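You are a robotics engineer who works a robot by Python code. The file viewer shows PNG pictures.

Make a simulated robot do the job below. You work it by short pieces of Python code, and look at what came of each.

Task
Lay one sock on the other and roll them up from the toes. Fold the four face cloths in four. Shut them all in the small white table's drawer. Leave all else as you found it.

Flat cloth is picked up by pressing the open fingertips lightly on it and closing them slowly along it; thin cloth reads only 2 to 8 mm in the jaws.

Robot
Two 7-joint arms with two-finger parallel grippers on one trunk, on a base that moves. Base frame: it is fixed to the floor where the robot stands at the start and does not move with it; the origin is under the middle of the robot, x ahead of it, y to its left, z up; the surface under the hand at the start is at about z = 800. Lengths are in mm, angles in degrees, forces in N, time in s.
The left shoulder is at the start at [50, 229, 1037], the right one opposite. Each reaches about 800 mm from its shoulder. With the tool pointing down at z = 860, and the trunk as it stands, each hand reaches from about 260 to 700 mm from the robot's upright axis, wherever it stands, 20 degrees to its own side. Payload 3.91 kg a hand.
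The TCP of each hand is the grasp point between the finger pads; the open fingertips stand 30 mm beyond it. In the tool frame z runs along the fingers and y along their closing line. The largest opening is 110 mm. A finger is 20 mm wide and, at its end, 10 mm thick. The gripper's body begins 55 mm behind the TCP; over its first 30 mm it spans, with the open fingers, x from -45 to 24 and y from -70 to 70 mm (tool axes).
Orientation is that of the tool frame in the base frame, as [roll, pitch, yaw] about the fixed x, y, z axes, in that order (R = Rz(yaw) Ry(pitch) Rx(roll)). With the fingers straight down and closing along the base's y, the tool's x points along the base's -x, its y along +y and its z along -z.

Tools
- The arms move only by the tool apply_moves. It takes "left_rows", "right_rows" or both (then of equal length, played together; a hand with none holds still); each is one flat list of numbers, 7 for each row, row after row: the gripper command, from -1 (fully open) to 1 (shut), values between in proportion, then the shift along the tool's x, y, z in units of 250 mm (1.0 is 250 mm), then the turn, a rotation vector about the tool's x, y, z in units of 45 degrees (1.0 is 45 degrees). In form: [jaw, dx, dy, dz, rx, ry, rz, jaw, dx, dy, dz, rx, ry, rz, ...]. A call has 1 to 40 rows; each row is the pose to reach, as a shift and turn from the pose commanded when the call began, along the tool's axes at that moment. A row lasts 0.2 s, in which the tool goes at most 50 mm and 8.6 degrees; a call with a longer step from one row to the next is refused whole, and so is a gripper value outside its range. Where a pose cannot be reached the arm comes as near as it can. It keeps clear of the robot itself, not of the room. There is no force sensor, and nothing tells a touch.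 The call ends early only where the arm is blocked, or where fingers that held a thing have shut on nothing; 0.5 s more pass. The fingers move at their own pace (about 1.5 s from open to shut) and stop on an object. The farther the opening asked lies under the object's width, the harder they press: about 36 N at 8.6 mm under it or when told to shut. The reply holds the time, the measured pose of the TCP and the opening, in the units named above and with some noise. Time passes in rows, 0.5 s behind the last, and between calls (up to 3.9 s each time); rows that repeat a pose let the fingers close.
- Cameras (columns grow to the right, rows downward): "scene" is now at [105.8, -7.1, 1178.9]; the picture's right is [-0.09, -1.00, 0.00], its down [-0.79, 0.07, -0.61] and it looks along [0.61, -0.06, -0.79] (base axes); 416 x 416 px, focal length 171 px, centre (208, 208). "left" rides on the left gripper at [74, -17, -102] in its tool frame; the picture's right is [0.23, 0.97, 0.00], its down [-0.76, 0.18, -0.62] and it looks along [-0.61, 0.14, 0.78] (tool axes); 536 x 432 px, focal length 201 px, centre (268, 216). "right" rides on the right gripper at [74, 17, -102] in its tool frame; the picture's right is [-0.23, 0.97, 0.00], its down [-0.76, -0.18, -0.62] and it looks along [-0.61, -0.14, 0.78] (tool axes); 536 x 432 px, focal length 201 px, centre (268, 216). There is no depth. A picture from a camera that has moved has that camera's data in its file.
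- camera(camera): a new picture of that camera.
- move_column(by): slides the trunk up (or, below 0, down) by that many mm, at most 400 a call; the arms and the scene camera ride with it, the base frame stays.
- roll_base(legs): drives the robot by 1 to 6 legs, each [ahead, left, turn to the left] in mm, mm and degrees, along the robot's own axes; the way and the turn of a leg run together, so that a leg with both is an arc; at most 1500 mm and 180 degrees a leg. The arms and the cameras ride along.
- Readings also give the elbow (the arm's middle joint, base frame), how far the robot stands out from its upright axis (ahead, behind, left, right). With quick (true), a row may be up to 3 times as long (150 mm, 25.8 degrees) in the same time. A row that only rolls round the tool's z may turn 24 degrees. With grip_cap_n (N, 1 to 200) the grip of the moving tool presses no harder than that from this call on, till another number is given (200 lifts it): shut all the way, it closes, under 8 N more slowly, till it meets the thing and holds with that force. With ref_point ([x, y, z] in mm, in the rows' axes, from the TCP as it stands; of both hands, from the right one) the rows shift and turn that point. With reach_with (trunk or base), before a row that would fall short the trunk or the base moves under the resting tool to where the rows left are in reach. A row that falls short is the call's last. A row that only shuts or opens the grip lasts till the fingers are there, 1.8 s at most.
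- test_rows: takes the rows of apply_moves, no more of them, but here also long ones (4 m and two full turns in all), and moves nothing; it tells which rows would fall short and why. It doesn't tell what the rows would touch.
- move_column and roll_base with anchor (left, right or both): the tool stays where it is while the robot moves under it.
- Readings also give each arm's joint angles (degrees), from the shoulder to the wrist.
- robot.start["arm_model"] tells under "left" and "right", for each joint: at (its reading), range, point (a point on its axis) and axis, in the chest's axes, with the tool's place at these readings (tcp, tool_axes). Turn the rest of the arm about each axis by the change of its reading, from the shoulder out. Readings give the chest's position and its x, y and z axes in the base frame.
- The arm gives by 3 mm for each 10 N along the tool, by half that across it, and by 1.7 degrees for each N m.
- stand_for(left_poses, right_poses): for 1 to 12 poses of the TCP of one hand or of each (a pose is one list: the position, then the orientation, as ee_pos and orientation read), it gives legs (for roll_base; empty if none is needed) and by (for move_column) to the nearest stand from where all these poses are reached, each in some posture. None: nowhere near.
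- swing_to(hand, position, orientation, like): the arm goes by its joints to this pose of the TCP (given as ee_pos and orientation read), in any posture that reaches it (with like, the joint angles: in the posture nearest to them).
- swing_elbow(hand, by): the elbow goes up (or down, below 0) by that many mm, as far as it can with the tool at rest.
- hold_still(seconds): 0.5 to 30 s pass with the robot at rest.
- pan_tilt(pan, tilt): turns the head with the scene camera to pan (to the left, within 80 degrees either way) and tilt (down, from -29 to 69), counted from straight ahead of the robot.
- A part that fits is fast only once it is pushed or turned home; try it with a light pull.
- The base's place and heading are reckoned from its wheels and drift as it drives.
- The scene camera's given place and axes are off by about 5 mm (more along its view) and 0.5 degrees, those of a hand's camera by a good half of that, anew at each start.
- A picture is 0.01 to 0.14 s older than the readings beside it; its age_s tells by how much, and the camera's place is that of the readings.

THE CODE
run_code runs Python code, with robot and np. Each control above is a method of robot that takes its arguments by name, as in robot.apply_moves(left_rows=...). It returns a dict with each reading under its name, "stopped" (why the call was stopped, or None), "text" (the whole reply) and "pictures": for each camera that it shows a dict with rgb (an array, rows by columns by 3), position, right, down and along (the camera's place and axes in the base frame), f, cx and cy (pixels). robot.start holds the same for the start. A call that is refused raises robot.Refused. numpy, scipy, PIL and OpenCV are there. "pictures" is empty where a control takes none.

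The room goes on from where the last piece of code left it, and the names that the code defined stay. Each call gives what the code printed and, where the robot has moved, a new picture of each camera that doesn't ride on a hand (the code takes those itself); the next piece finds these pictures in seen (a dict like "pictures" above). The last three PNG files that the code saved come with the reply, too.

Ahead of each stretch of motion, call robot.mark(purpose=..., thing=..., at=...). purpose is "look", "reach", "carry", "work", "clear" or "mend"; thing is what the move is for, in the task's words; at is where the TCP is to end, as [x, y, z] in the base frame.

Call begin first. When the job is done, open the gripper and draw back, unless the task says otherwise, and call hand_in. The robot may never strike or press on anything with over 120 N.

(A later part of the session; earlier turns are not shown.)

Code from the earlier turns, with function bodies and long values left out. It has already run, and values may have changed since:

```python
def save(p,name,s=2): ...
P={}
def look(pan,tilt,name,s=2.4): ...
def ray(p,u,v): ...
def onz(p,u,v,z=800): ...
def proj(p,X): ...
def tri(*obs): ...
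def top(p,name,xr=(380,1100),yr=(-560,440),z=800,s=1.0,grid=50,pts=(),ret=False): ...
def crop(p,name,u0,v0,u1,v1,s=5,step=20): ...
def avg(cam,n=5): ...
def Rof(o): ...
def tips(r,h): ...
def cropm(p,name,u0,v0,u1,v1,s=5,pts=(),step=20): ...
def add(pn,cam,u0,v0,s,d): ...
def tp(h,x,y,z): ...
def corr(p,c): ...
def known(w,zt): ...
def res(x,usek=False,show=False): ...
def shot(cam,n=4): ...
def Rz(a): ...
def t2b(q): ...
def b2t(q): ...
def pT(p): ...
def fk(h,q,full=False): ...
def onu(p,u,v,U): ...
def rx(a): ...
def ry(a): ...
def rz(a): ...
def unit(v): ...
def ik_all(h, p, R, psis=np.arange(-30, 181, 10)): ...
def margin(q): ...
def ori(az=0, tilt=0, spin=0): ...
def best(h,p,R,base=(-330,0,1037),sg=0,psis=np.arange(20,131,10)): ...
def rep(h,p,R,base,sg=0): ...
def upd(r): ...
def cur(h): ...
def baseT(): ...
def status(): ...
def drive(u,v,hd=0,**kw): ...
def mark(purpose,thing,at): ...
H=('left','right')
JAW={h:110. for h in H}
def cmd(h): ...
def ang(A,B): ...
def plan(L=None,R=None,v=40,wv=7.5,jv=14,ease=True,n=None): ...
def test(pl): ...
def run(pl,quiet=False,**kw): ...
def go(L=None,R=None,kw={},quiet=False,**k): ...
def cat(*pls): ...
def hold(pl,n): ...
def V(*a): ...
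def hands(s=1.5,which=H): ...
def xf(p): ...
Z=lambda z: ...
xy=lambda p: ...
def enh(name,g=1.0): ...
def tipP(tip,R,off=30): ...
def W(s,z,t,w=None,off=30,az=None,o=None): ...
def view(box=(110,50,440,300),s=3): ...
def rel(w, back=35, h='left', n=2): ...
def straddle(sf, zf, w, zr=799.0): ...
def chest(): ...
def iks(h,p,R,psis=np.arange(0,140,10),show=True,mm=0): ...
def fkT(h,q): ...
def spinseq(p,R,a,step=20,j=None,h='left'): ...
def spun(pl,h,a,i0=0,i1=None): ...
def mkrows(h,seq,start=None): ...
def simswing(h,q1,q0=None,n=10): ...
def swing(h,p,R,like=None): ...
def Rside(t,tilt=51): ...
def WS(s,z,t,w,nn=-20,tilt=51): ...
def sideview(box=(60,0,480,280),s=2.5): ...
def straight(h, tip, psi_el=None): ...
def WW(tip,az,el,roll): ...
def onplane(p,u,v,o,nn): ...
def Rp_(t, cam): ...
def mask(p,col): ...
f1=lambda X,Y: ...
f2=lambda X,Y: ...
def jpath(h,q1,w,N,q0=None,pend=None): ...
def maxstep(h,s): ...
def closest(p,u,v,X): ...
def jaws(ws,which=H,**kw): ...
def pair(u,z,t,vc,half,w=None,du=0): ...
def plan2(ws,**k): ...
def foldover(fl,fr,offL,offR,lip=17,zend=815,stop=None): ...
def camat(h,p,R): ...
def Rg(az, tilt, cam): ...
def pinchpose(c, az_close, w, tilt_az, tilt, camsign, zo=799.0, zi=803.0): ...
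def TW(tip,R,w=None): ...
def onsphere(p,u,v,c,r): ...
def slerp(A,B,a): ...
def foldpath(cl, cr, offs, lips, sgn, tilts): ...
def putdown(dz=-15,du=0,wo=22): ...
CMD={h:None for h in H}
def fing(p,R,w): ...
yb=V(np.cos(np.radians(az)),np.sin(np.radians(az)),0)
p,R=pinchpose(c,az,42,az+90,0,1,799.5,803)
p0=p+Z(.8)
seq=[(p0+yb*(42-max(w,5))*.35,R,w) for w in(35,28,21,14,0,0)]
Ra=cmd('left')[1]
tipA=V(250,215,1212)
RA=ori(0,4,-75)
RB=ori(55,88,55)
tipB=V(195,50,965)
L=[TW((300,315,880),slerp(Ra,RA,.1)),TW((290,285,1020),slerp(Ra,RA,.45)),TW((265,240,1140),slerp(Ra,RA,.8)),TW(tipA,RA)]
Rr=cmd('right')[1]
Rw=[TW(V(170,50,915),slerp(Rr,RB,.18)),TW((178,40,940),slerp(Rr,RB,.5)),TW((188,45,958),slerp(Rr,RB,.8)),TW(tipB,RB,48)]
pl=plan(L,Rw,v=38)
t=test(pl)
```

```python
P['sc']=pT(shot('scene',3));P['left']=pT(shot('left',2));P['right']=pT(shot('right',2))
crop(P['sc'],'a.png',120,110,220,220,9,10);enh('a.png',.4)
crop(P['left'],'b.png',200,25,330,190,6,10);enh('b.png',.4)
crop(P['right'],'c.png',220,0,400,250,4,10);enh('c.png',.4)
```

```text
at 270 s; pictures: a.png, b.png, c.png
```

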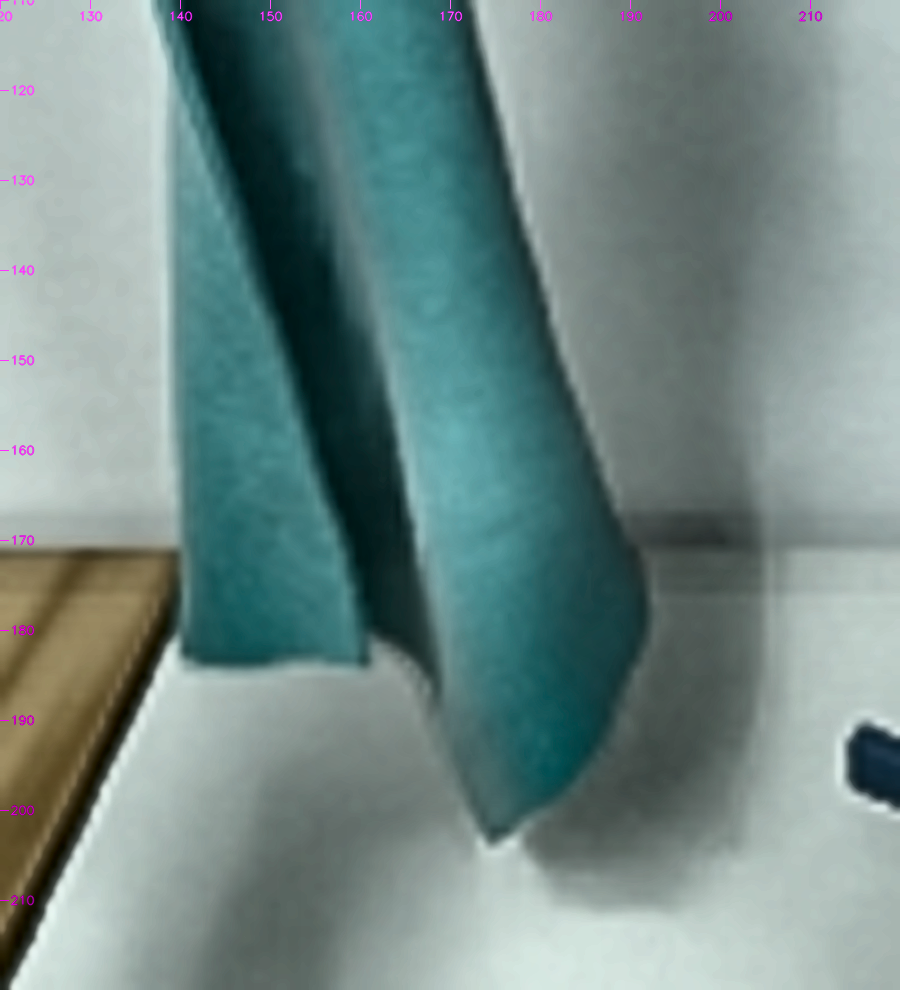

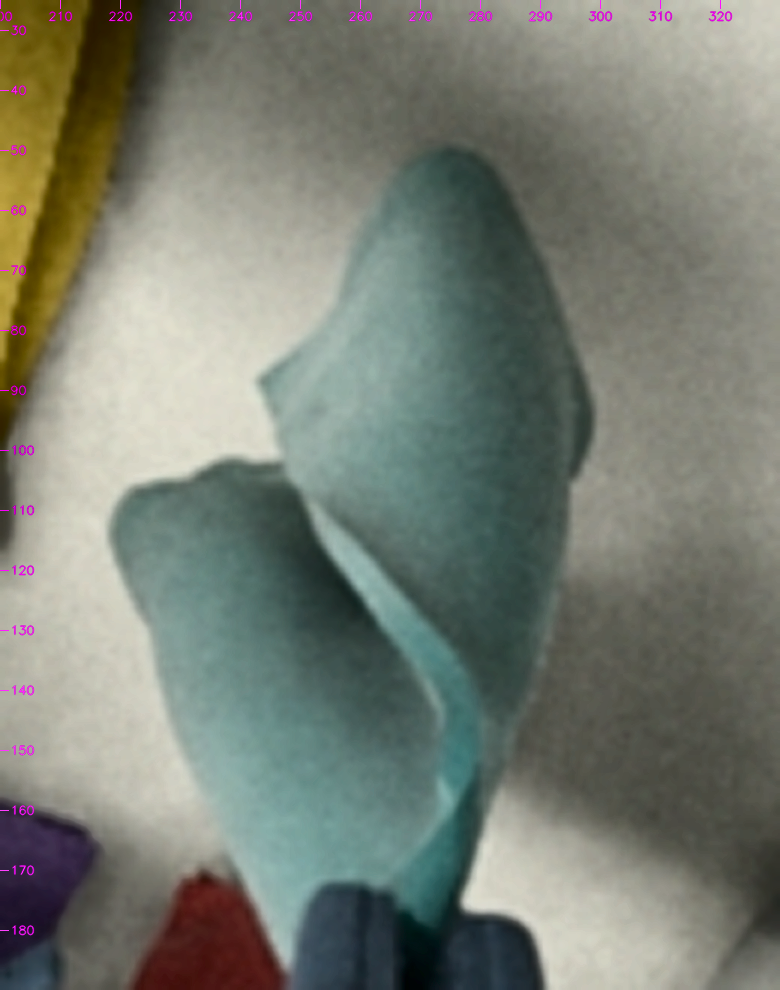

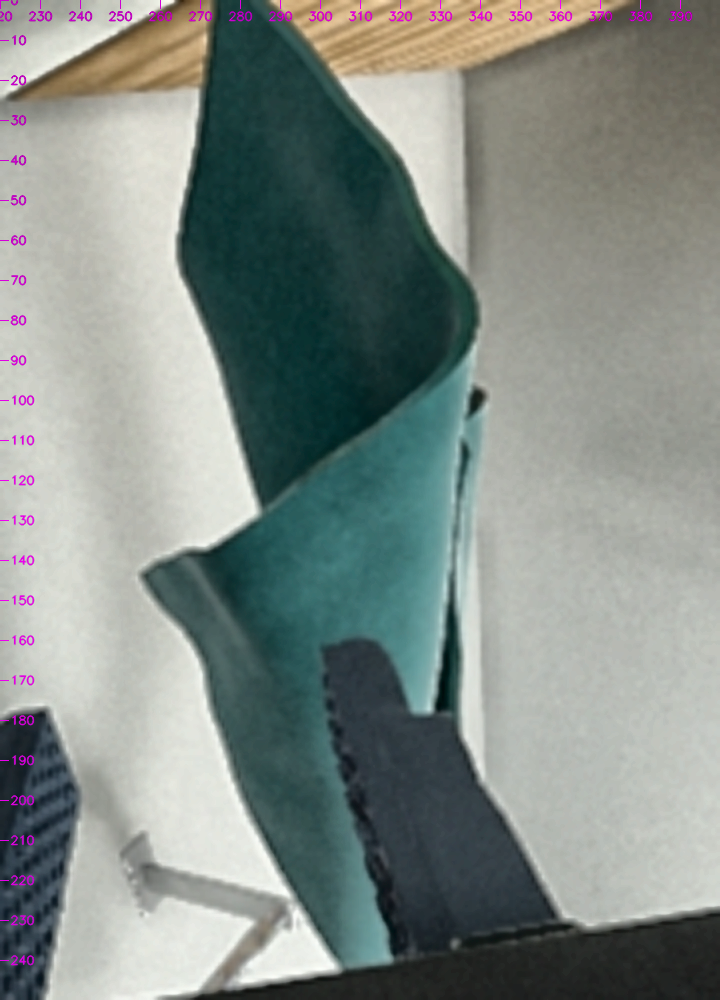

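```python
Atip=cur('left')[0]+30*cur('left')[1][:,2];print('A',Atip)
D,e=tri((P['left'],243,88.5),(P['sc'],160.7,183.5),(P['right'],342,100));print('D',D,e,np.linalg.norm(D-Atip))
print('B sph',onsphere(P['right'],255,143.5,Atip,np.linalg.norm(D-Atip)))
B,e=tri((P['right'],255,143.5),(P['sc'],191,171));print('B',B,e,np.linalg.norm(B-Atip))
print('bottom',onsphere(P['sc'],174.8,203.7,Atip,372))
for nm,(a,b) in {'e1':((268,138),(192,177)),'e2':((290,125),(188,190)),'e3':((320,102),(183,198)),'e4':((338,80),(175,203))}.items():
    print(nm,tri((P['right'],*a),(P['sc'],*b)))
for nm,(a,b) in {'u1':((271,168),(188,163)),'u2':((280,200),(182,148)),'u3':((303,240),(175,122))}.items():
    print(nm,tri((P['right'],*a),(P['sc'],*b)))
print(proj(P['left'],B))
top(P['left'],'a.png',(150,380),(100,330),B[2],4,25,pts=[B,D])
cropm(P['right'],'c.png',220,80,340,200,7,pts=[B],step=10);enh('c.png',.4)
```

```text
A [ 250.1  215.  1212.3]
D [213.9 227.8 958.9] [2.2, 7.2, 8.9] 256.2292555915942
B sph [array([280.8, 137.7, 969.9]), array([ 410.7,  276.8, 1022.4])]
B [280.  139.  968.8] [1.9, 1.9] 256.7698528264463
bottom [array([-106.3,  109.9, 1194.1]), array([260.7, 206.7, 840.5])]
e1 (array([255.9, 135.3, 962.1]), [1.1, 1.1])
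e2 (array([221.9, 142.2, 946.2]), [8.9, 8.9])
e3 (array([197.2, 158.2, 933.9]), [6.7, 6.7])
e4 (array([188.6, 183.2, 921.8]), [6.8, 6.8])
u1 (array([ 269.5,  144.9, 1003.7]), [1.8, 1.8])
u2 (array([ 269.1,  153.5, 1054.8]), [7.1, 7.1])
u3 (array([ 244.4,  158.2, 1131.9]), [8.1, 8.1])
[255.6 154.6]
at 270 s; pictures: a.png, c.png
```

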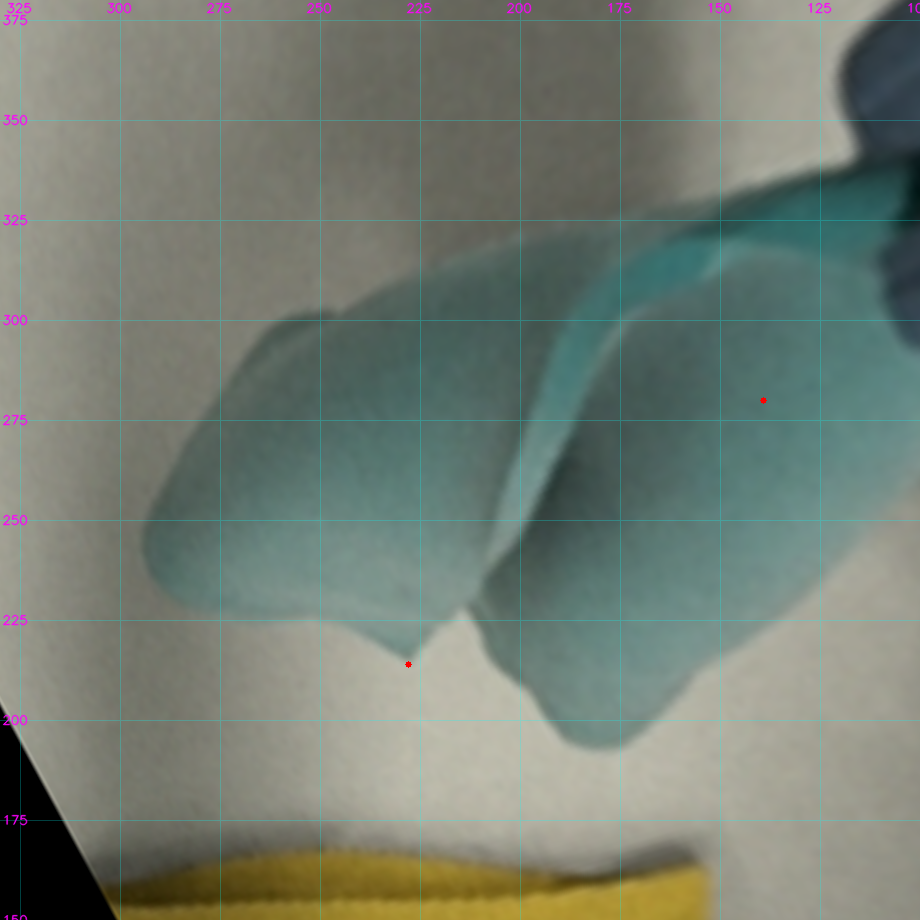

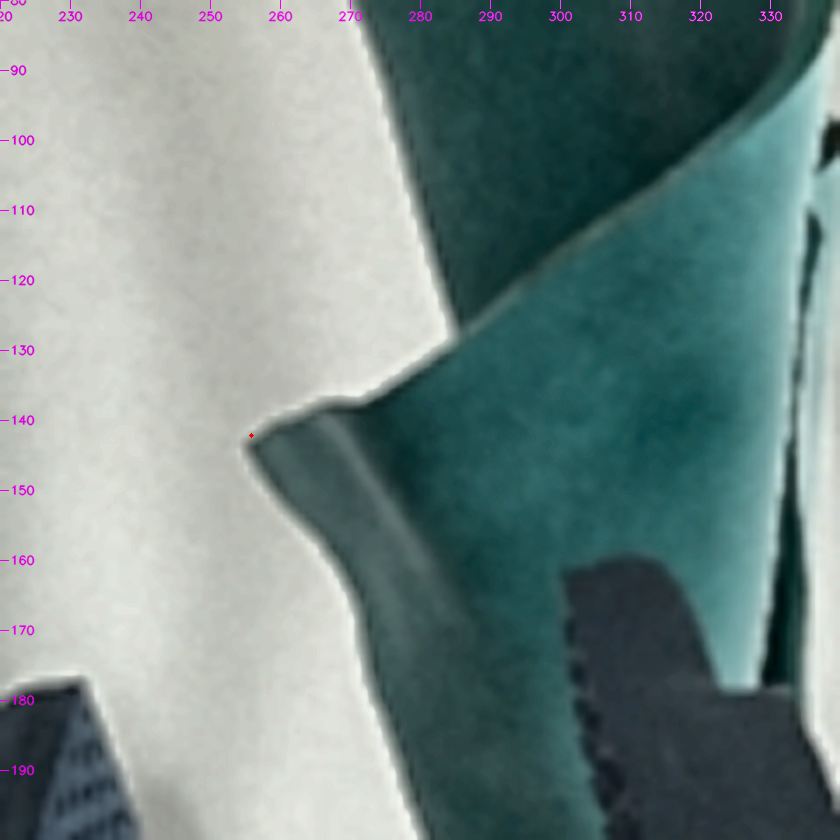

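```python
RA=ori(0,4,-157);tipA=V(262,225,1212)
Bp=tipA+Rz(-82)@(B-Atip);print(Bp)
RB=ori(95,70,95);pre=Bp+V(0,0,14)-RB[:,2]*55
iks('right',tipP(pre,RB),RB,[40,60,80])
pl=plan([TW(tipA,RA)],[TW(pre,RB,46)],wv=6);t=test(pl)
if 'every row' in t['text']:
    mark('reach','teal face cloth',tipP(pre,RB));run(pl)
```

```text
[191.  184.8 968.5]
40 [ 51  20 -37  89 101 -72 -50] [  -6. -233.  947.]
40 [ 51  20 -37  89 -79  72 130] [  -6. -233.  947.]
60 [ 62  29 -56  89 117 -59 -55] [   6. -276. 1000.]
60 [ 62  29 -56  89 -63  59 125] [   6. -276. 1000.]
80 [ 77  35 -79  89 138 -48 -66] [  15. -299. 1065.]
80 [ 77  35 -79  89 -42  48 114] [  15. -299. 1065.]
15 rows: every row is in reach
left [ 259.5  225.3 1242.4] err [-0.5  0.3  0.5] 0.3deg w 5.0 q [ 121   11  -88   41  103 -115 -123]
right [ 197.8  105.4 1012.1] err [-0.1  0.2  0.5] 0.3deg w 46.8 q [ 113   25 -134   89   29   43   66]
at 274 s; pictures: scene
```

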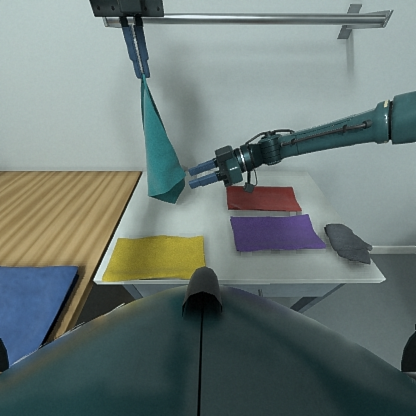

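```python
P['sc']=pT(shot('scene',3));P['left']=pT(shot('left',2));P['right']=pT(shot('right',2))
crop(P['sc'],'a.png',130,120,230,220,9,10);enh('a.png',.4)
crop(P['left'],'b.png',190,25,350,190,5.5,10);enh('b.png',.4)
crop(P['right'],'c.png',190,20,370,250,4.2,10);enh('c.png',.4);status()
```

```text
left [ 259.5  225.3 1242.4] z [0.07, -0.0, -1.0] w 5.0 q [ 121   11  -88   41  103 -115 -123] elb [  20.  358. 1285.]
right [ 197.8  105.4 1012.1] z [-0.08, 0.94, -0.34] w 46.8 q [ 113   25 -134   89   29   43   66] elb [  25. -256. 1224.]
t 273.9 base (array([-294.6,   90.8]), np.float64(-0.29999999999999893)) chest 1123.5 stopped None
at 276 s; pictures: a.png, b.png, c.png
```

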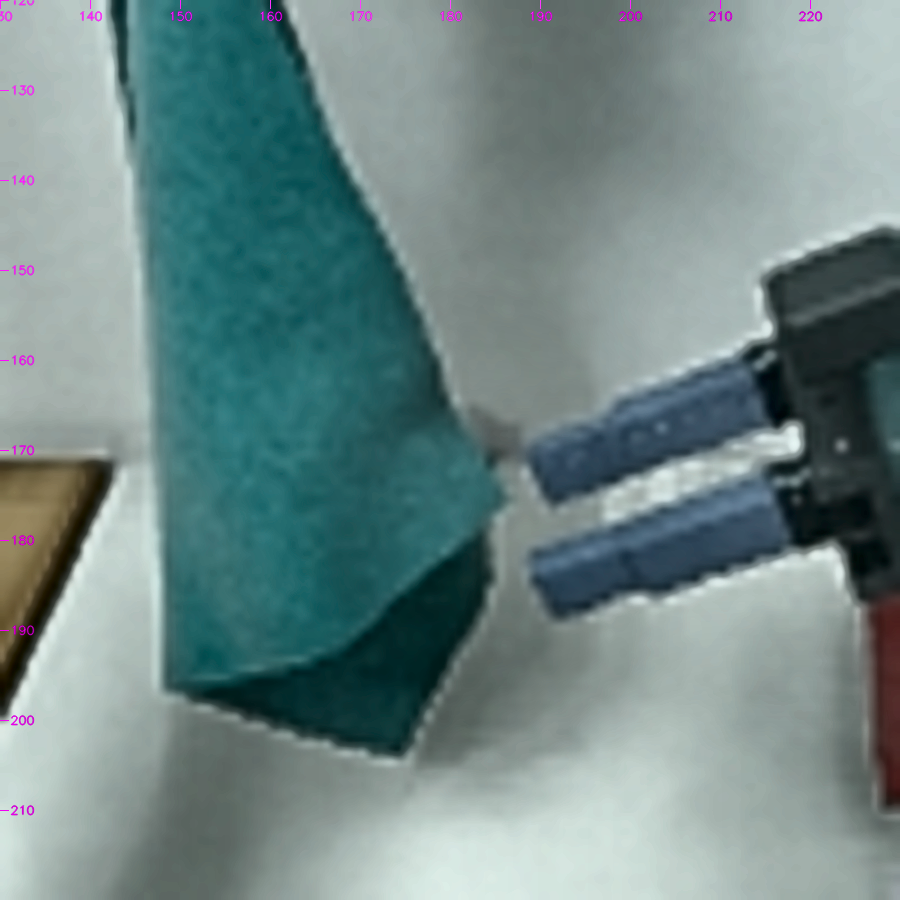

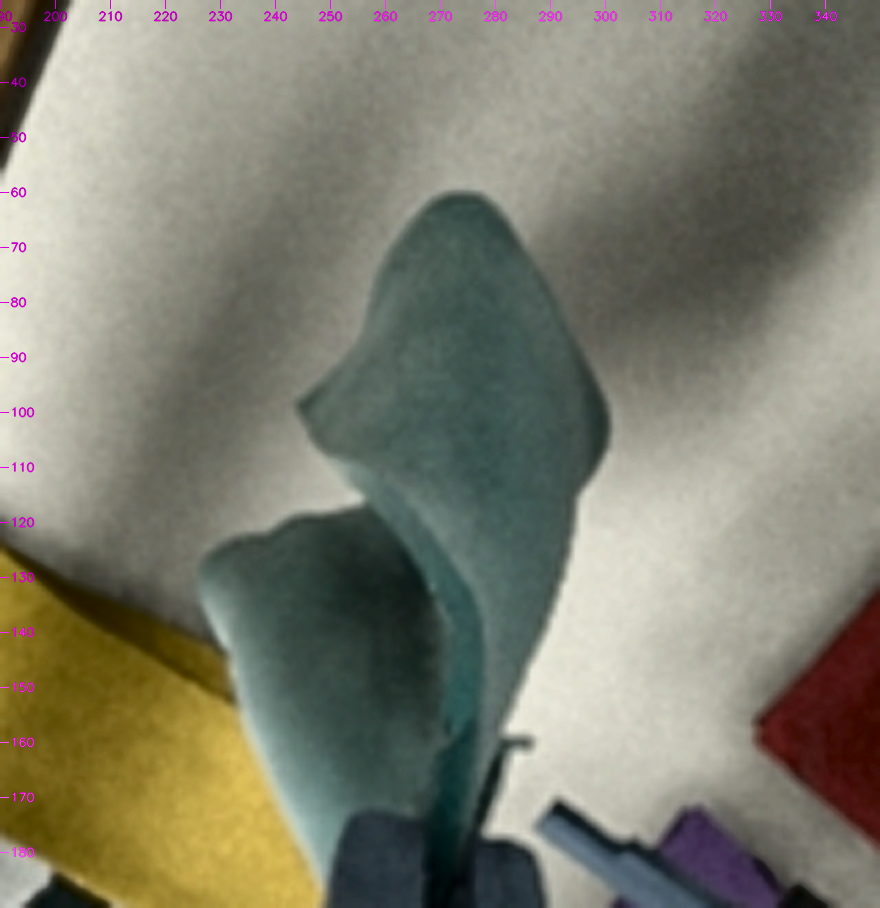

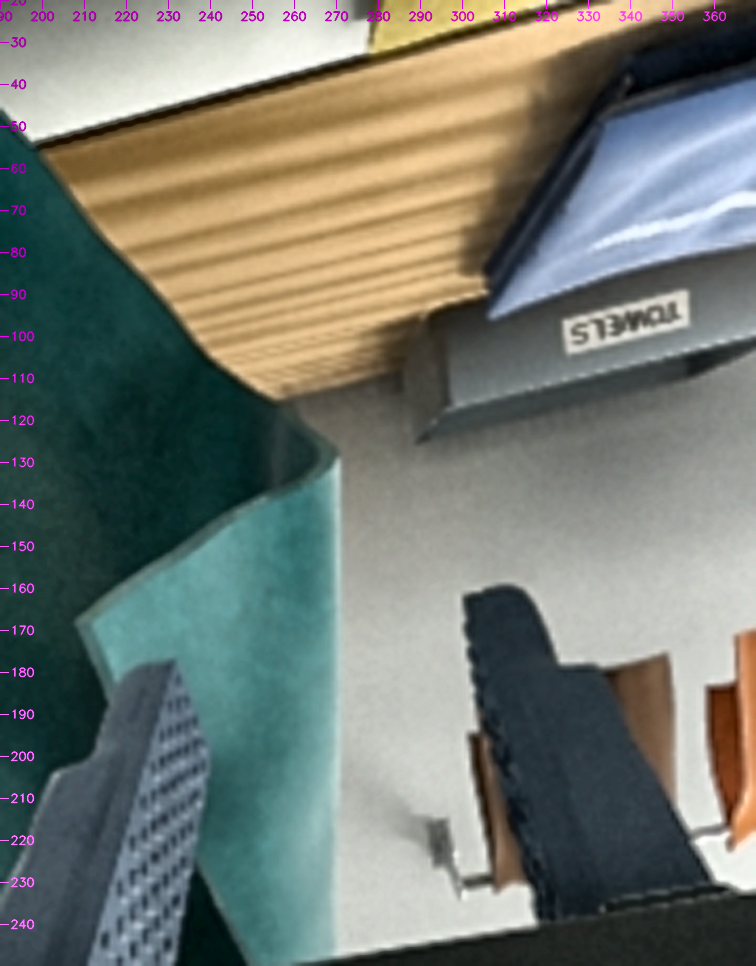

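```python
Atip=cur('left')[0]+30*cur('left')[1][:,2]
B,e=tri((P['right'],208,168),(P['sc'],186,175.5),(P['left'],287,160));print('B',B,e,np.linalg.norm(B-Atip))
print(tri((P['right'],208,168),(P['sc'],186,175.5)))
def epi(pa,a,pb,poly):
    poly=np.array(poly,float);best=None
    for i in range(len(poly)-1):
        for s in np.linspace(0,1,41):
            q=poly[i]*(1-s)+poly[i+1]*s;X,e=tri((pa,*a),(pb,*q))
            if best is None or e[0]<best[1]: best=(X,e[0])
    return best
bc=[(186,175.5),(177,183),(168,191),(158,195),(148,196.5)]
for a in ((218,160),(230,151),(243,142),(262,135)): print('bc',epi(P['right'],a,P['sc'],bc))
ba=[(186,175.5),(181,166),(175,152),(167,137),(161,120)]
for a in ((216,187),(236,220),(250,250)): print('ba',epi(P['right'],a,P['sc'],ba))
crop(P['sc'],'a.png',110,40,190,120,10,10);enh('a.png',.4)
crop(P['right'],'c.png',100,20,370,250,3.5,20);enh('c.png',.4)
```

```text
B [238.3 151.  981.4] [2.5, 1.5, 1.5] 243.8428636951312
(array([239.8, 151.4, 980.8]), [1.8, 1.8])
bc (array([232.8, 156.6, 978.2]), 0.1)
bc (array([223.4, 167.5, 973.4]), 0.1)
bc (array([212.1, 179.9, 968.1]), 0.1)
bc (array([194.4, 192.8, 965.2]), 0.1)
ba (array([241.6, 159.7, 999. ]), 0.0)
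ba (array([ 234.7,  167.6, 1033.9]), 0.0)
ba (array([ 231.7,  178.2, 1072.4]), 0.1)
at 276 s; pictures: a.png, c.png
```

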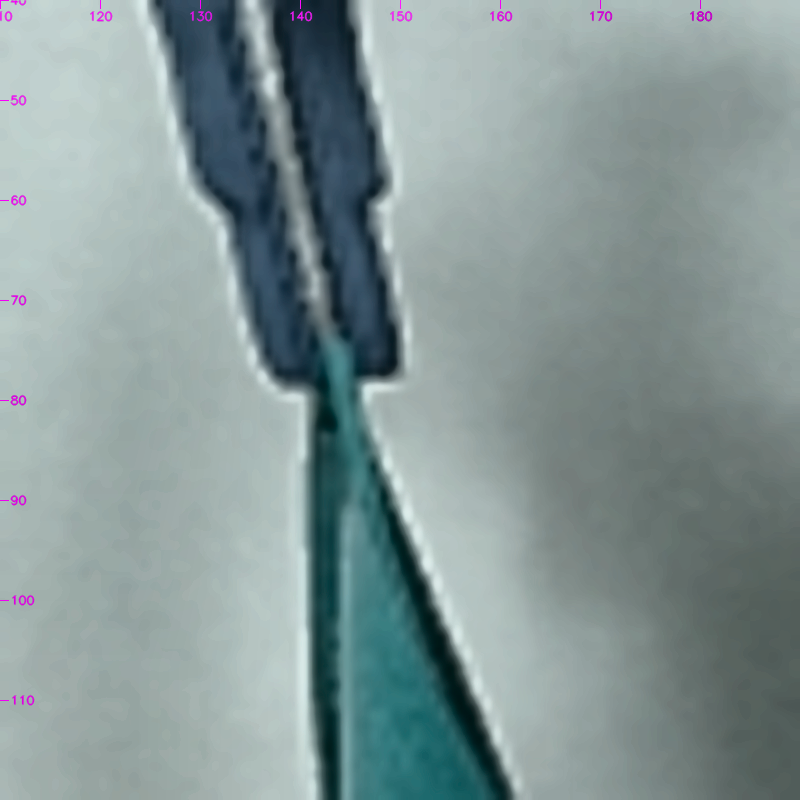

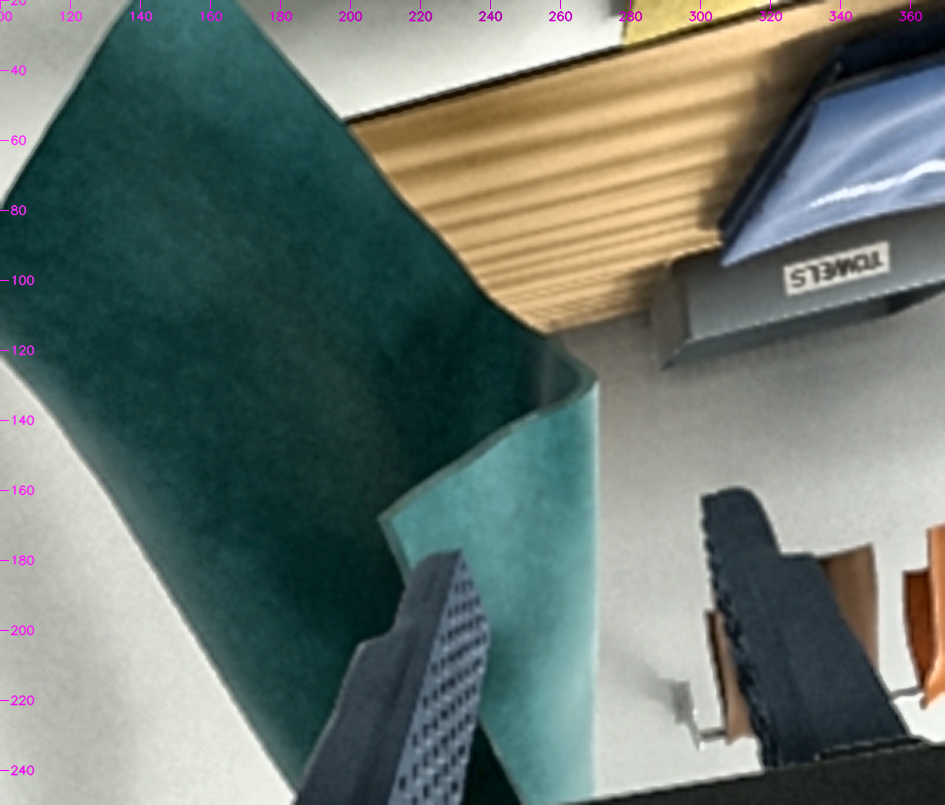

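```python
dBC=unit(V(-27,29,-13));dBA=unit(V(-3,17,53))
tipB=B+22*dBC+15*dBA;print(tipB)
RB=ori(112,72,112)
pB=tipP(tipB,RB)
top(P['left'],'a.png',(150,380),(80,330),955,4,25,pts=[B]+fing(pB,RB,40))
cropm(P['right'],'c.png',100,20,370,250,3.5,pts=fing(pB,RB,40));enh('c.png',.4)
app=plan(R=[TW(tipB-RB[:,2]*42,RB,42),TW(tipB,RB,42)],v=[20,14]);print(test(app)['text'])
vc,hf=238,118
eL,eR=pair(178,1105,10,vc,hf)
RL0=cmd('left')[1]
def extend(pl0,L,Rr,**k):
    sv=dict(CMD),dict(JAW)
    for h in pl0: CMD[h]=pl0[h][-1][:2];JAW[h]=pl0[h][-1][2]
    out=plan(L,Rr,**k);CMD.update(sv[0]);JAW.update(sv[1]);return out
spr=extend(app,[TW((225,300,1185),slerp(RL0,eL[1],.5)),eL],[TW((200,140,1085),slerp(RB,eR[1],.5)),eR],wv=8)
full={'left':[(*cmd('left'),0)]*len(app['right'])+spr['left'],'right':app['right']+spr['right']}
lay=[pair(182,1070,10,vc,125),pair(203,1043,12,vc,125),pair(245,1003,18,vc,125),pair(300,953,25,vc,125),pair(346,908,32,vc,125),pair(296,912,30,vc,125),pair(246,893,28,vc,125),pair(204,853,26,vc,125),pair(186,813,26,vc,125)]
full=cat(full,{h:[(*w[i][:2],0) for w in lay] for i,h in enumerate(H)});print(len(full['left']));test(full)
```

```text
[223.3 170.9 988.8]
7 rows: every row is in reach
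every row is in reach
27
27 rows: every row is in reach
at 276 s; pictures: scene, a.png, c.png
```

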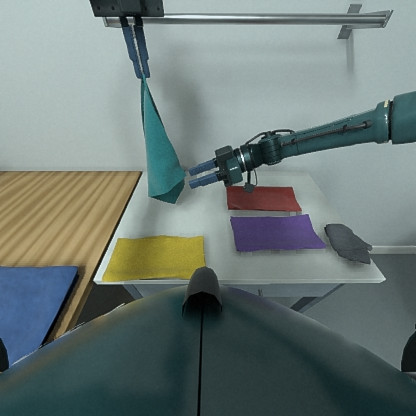

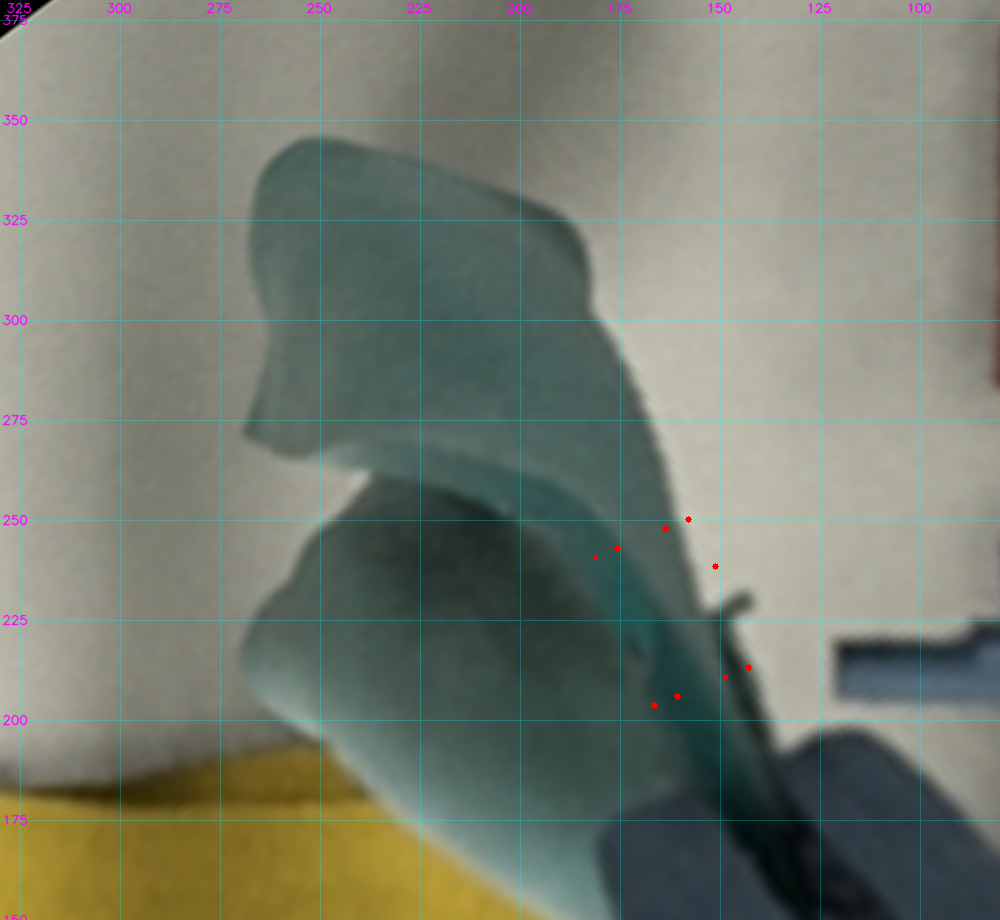

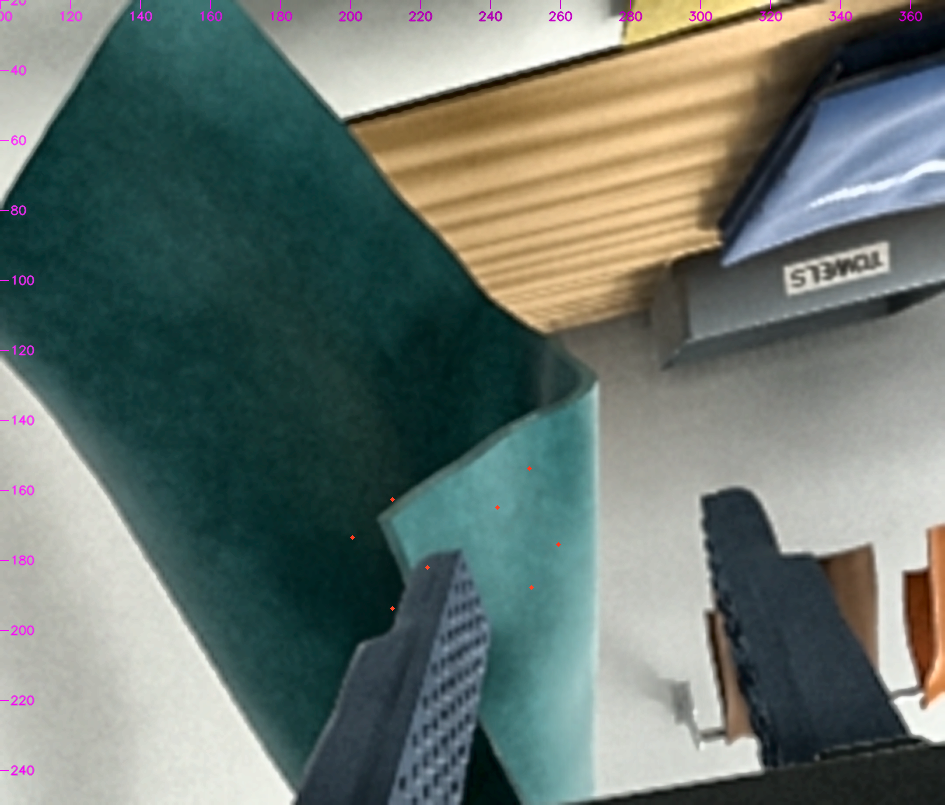

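```python
app=plan(R=[TW(tipB-RB[:,2]*50,RB,42),TW(tipB,RB,42)],v=[20,16])
mark('reach','teal face cloth',pB);run(app)
P['sc']=pT(shot('scene',2));P['right']=pT(shot('right',2))
crop(P['sc'],'a.png',130,120,230,220,9,10);enh('a.png',.4)
crop(P['right'],'c.png',170,60,370,260,4.5,10);enh('c.png',.4)
```

```text
right [233.7 144.5 998.4] err [-0.3  0.1  0.3] 0.3deg w 43.7 q [  98   10 -124   54   14   71   74]
at 279 s; pictures: scene, a.png, c.png
```

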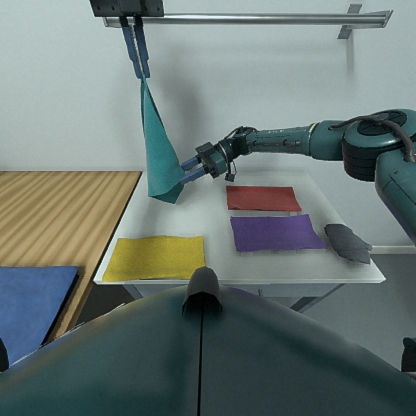

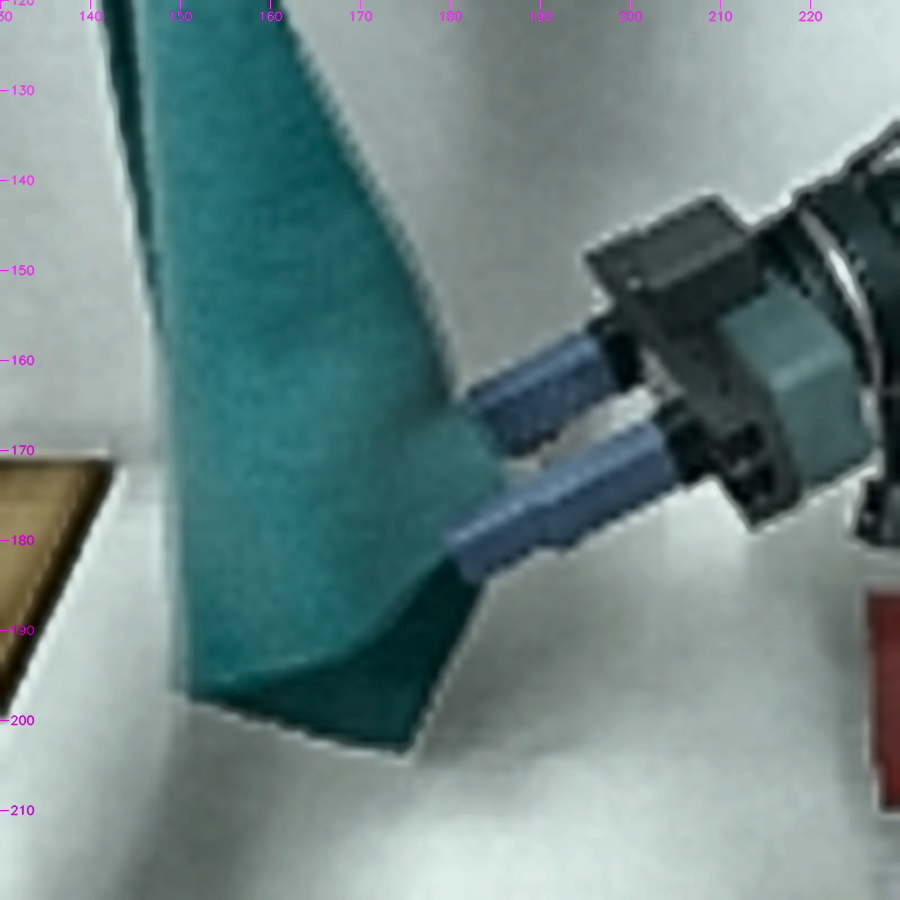

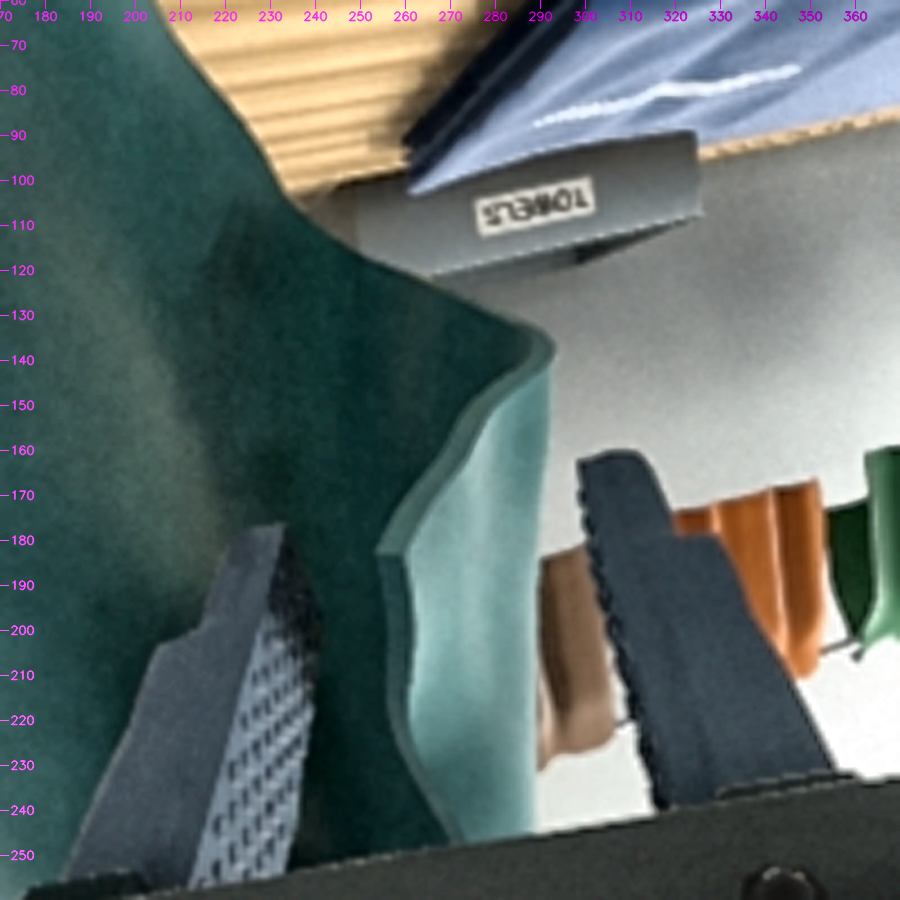

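```python
B2,e=tri((P['right'],255.5,183),(P['sc'],186,174));p,R=cur('right');print(B2,e,R.T@(B2-p))
jaws([30,16,0,0],['right'])
P['right']=pT(shot('right',2));crop(P['right'],'c.png',170,60,370,260,4.5,10);enh('c.png',.4)
```

```text
[238.1 151.3 983.8] [1.1, 1.1] [12.5 -6.7  8.9]
right [234.  144.3 998.4] err [-0.  -0.2  0.3] 0.3deg w 2.8 q [  98   10 -124   54   14   71   74]
at 282 s; pictures: scene, c.png
```

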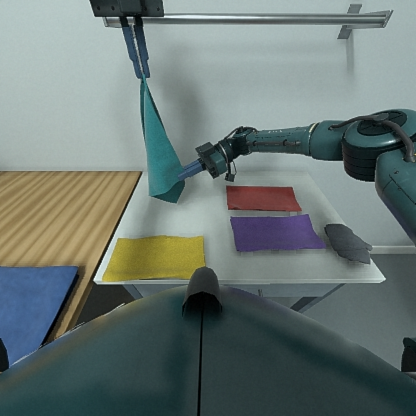

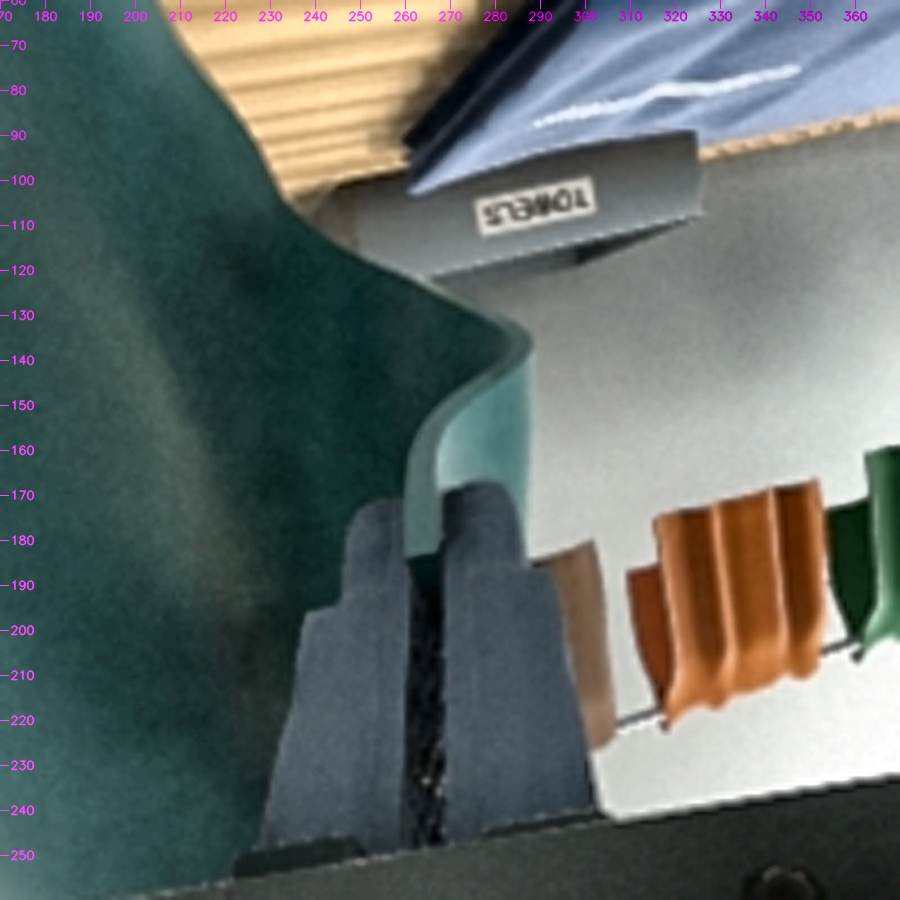

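```python
vc,hf=238,117
eL,eR=pair(182,1105,10,vc,hf)
RL0=cmd('left')[1]
pl=plan([TW((225,295,1188),slerp(RL0,eL[1],.5)),eL],[TW((203,135,1080),slerp(RB,eR[1],.5)),eR],wv=7)
t=test(pl)
if 'every row' in t['text']:
    mark('work','teal face cloth',eR[0]);run(pl)
```

```text
13 rows: every row is in reach
left [ 176.8  355.1 1134.4] err [ 0.   0.1 -0.1] 0.3deg w 4.8 q [ 128   51 -104   96  108  -96  -46]
right [ 177.7  120.7 1134.8] err [ 0.9 -0.3  0.3] 0.2deg w 2.8 q [ 144   -4 -131   75  -32   72  142]
at 286 s; pictures: scene
```

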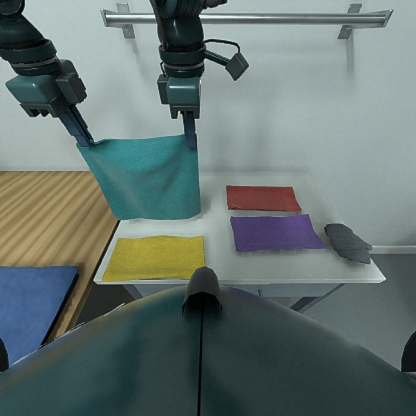

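```python
P['sc']=pT(shot('scene',4));crop(P['sc'],'b.png',70,100,250,260,5.5);enh('b.png',.3)
hands(1.5)
```

```text
at 289 s; pictures: b.png, h.png
```

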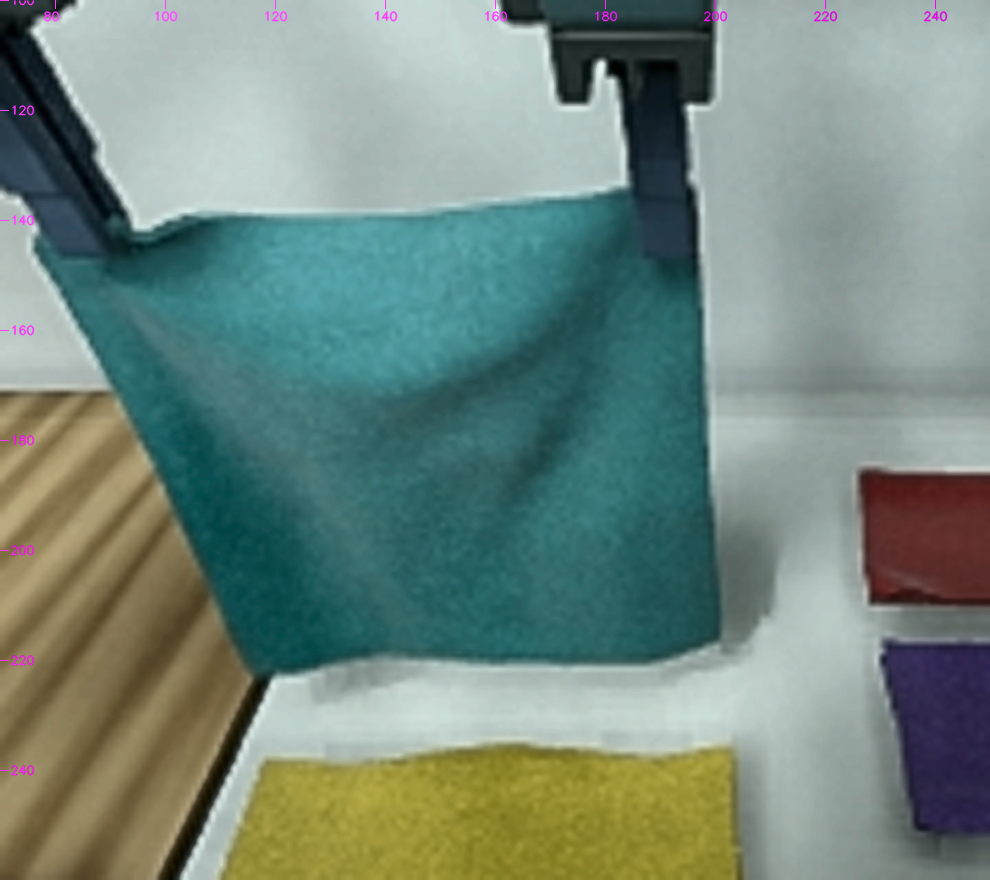

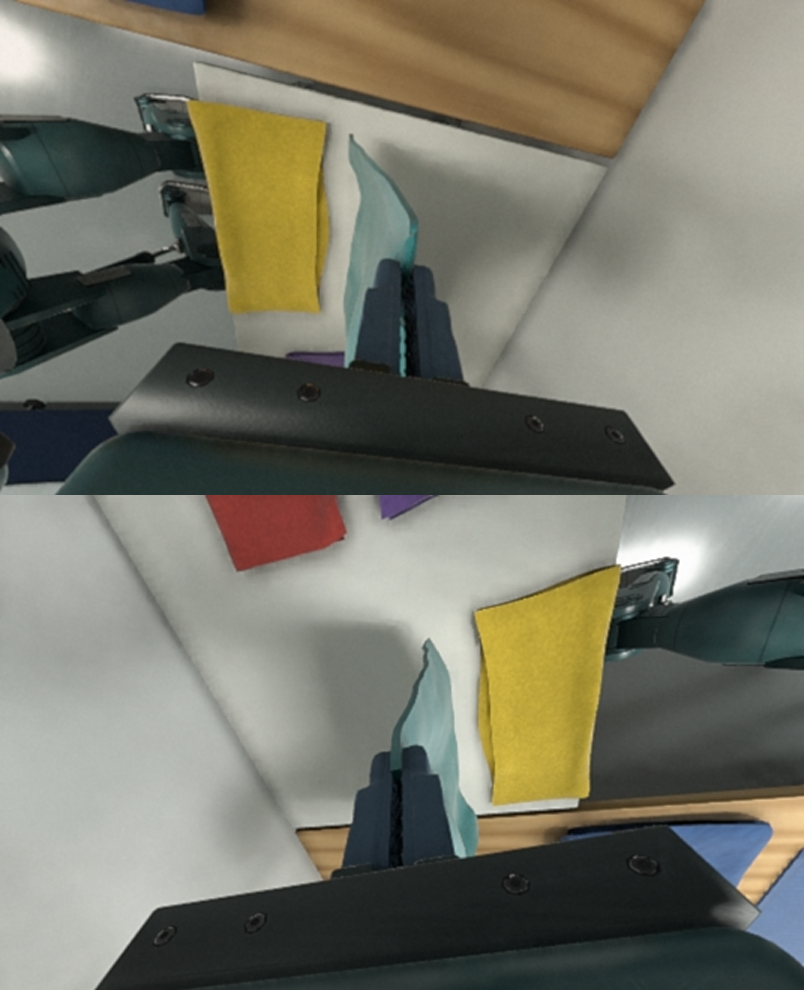

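```python
bl=tri((P['left'],351/1.5,135/1.5),(P['sc'],70+252/5.5,100+676/5.5));br=tri((P['right'],430/1.5,143/1.5),(P['sc'],70+720/5.5,100+638/5.5));print(bl,br)
print('top pts',onu(P['sc'],70+36/5.5,100+240/5.5,182),onu(P['sc'],70+700/5.5,100+200/5.5,182))
crop(P['sc'],'b.png',60,120,130,175,12,10);enh('b.png',.4)
crop(P['left'],'c.png',220,70,320,250,5,10);enh('c.png',.4)
vc,hf=234,121
lay=[pair(180,1076,10,vc,hf),pair(200,1046,12,vc,hf),pair(242,1004,18,vc,hf),pair(297,953,25,vc,hf),pair(343,908,32,vc,hf)]
pl=plan2(lay,v=24)
fold=[pair(293,912,30,vc,hf),pair(243,893,28,vc,hf),pair(201,853,26,vc,hf),pair(183,813,26,vc,hf)]
t=test(cat(pl,{h:[(*w[i][:2],0) for w in fold] for i,h in enumerate(H)}))
```

```text
(array([161.2, 376.7, 854.5]), [2.4, 2.4]) (array([193.5, 108.9, 848.7]), [0.7, 0.7])
top pts [ 182.   379.6 1102.8] [ 182.   109.9 1119.4]
16 rows: every row is in reach
at 289 s; pictures: scene, b.png, c.png
```

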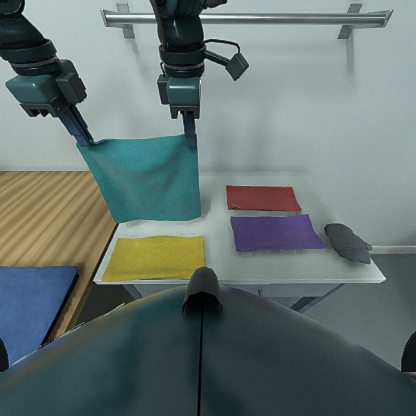

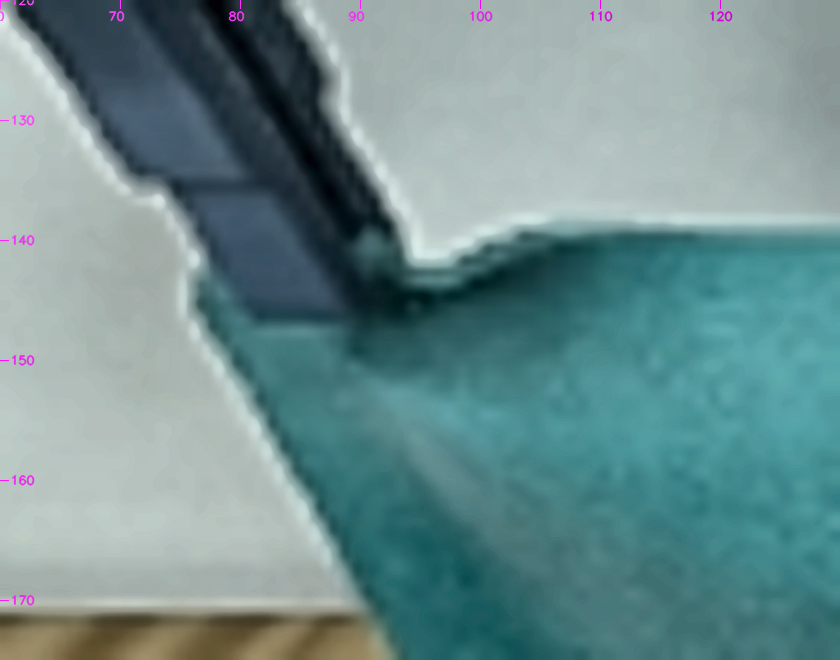

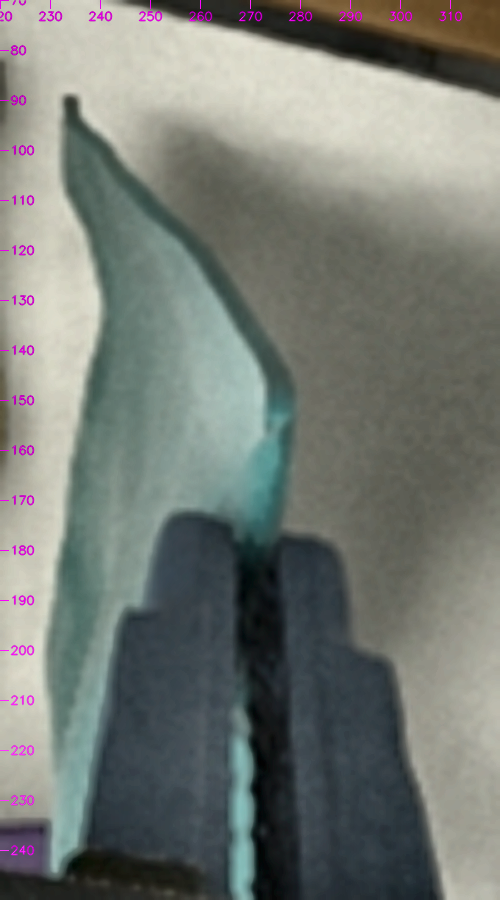

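```python
lay=[pair(184,1074,10,vc,hf,du=4),pair(205,1043,12,vc,hf,du=4),pair(247,1001,18,vc,hf,du=3),pair(301,951,25,vc,hf,du=2),pair(346,907,32,vc,hf)]
pl=plan2(lay,v=26);t=test(pl)
if 'every row' in t['text']:
    mark('work','teal face cloth',lay[-1][0][0]);run(pl)
    P['sc']=pT(shot('scene',4));top(P['sc'],'b.png',(100,420),(50,430),802,2.5,25)
    hands(1.5)
```

```text
12 rows: every row is in reach
left [330.1 354.8 933. ] err [ 0.  -0.2  0.6] 0.4deg w 4.5 q [ 102   44 -114   85   76  -52  -41]
right [330.2 112.3 931.9] err [ 0.1 -0.7 -0.5] 0.1deg w 2.8 q [ 110   -6 -133   65  -82   47  162]
at 292 s; pictures: scene, b.png, h.png
```

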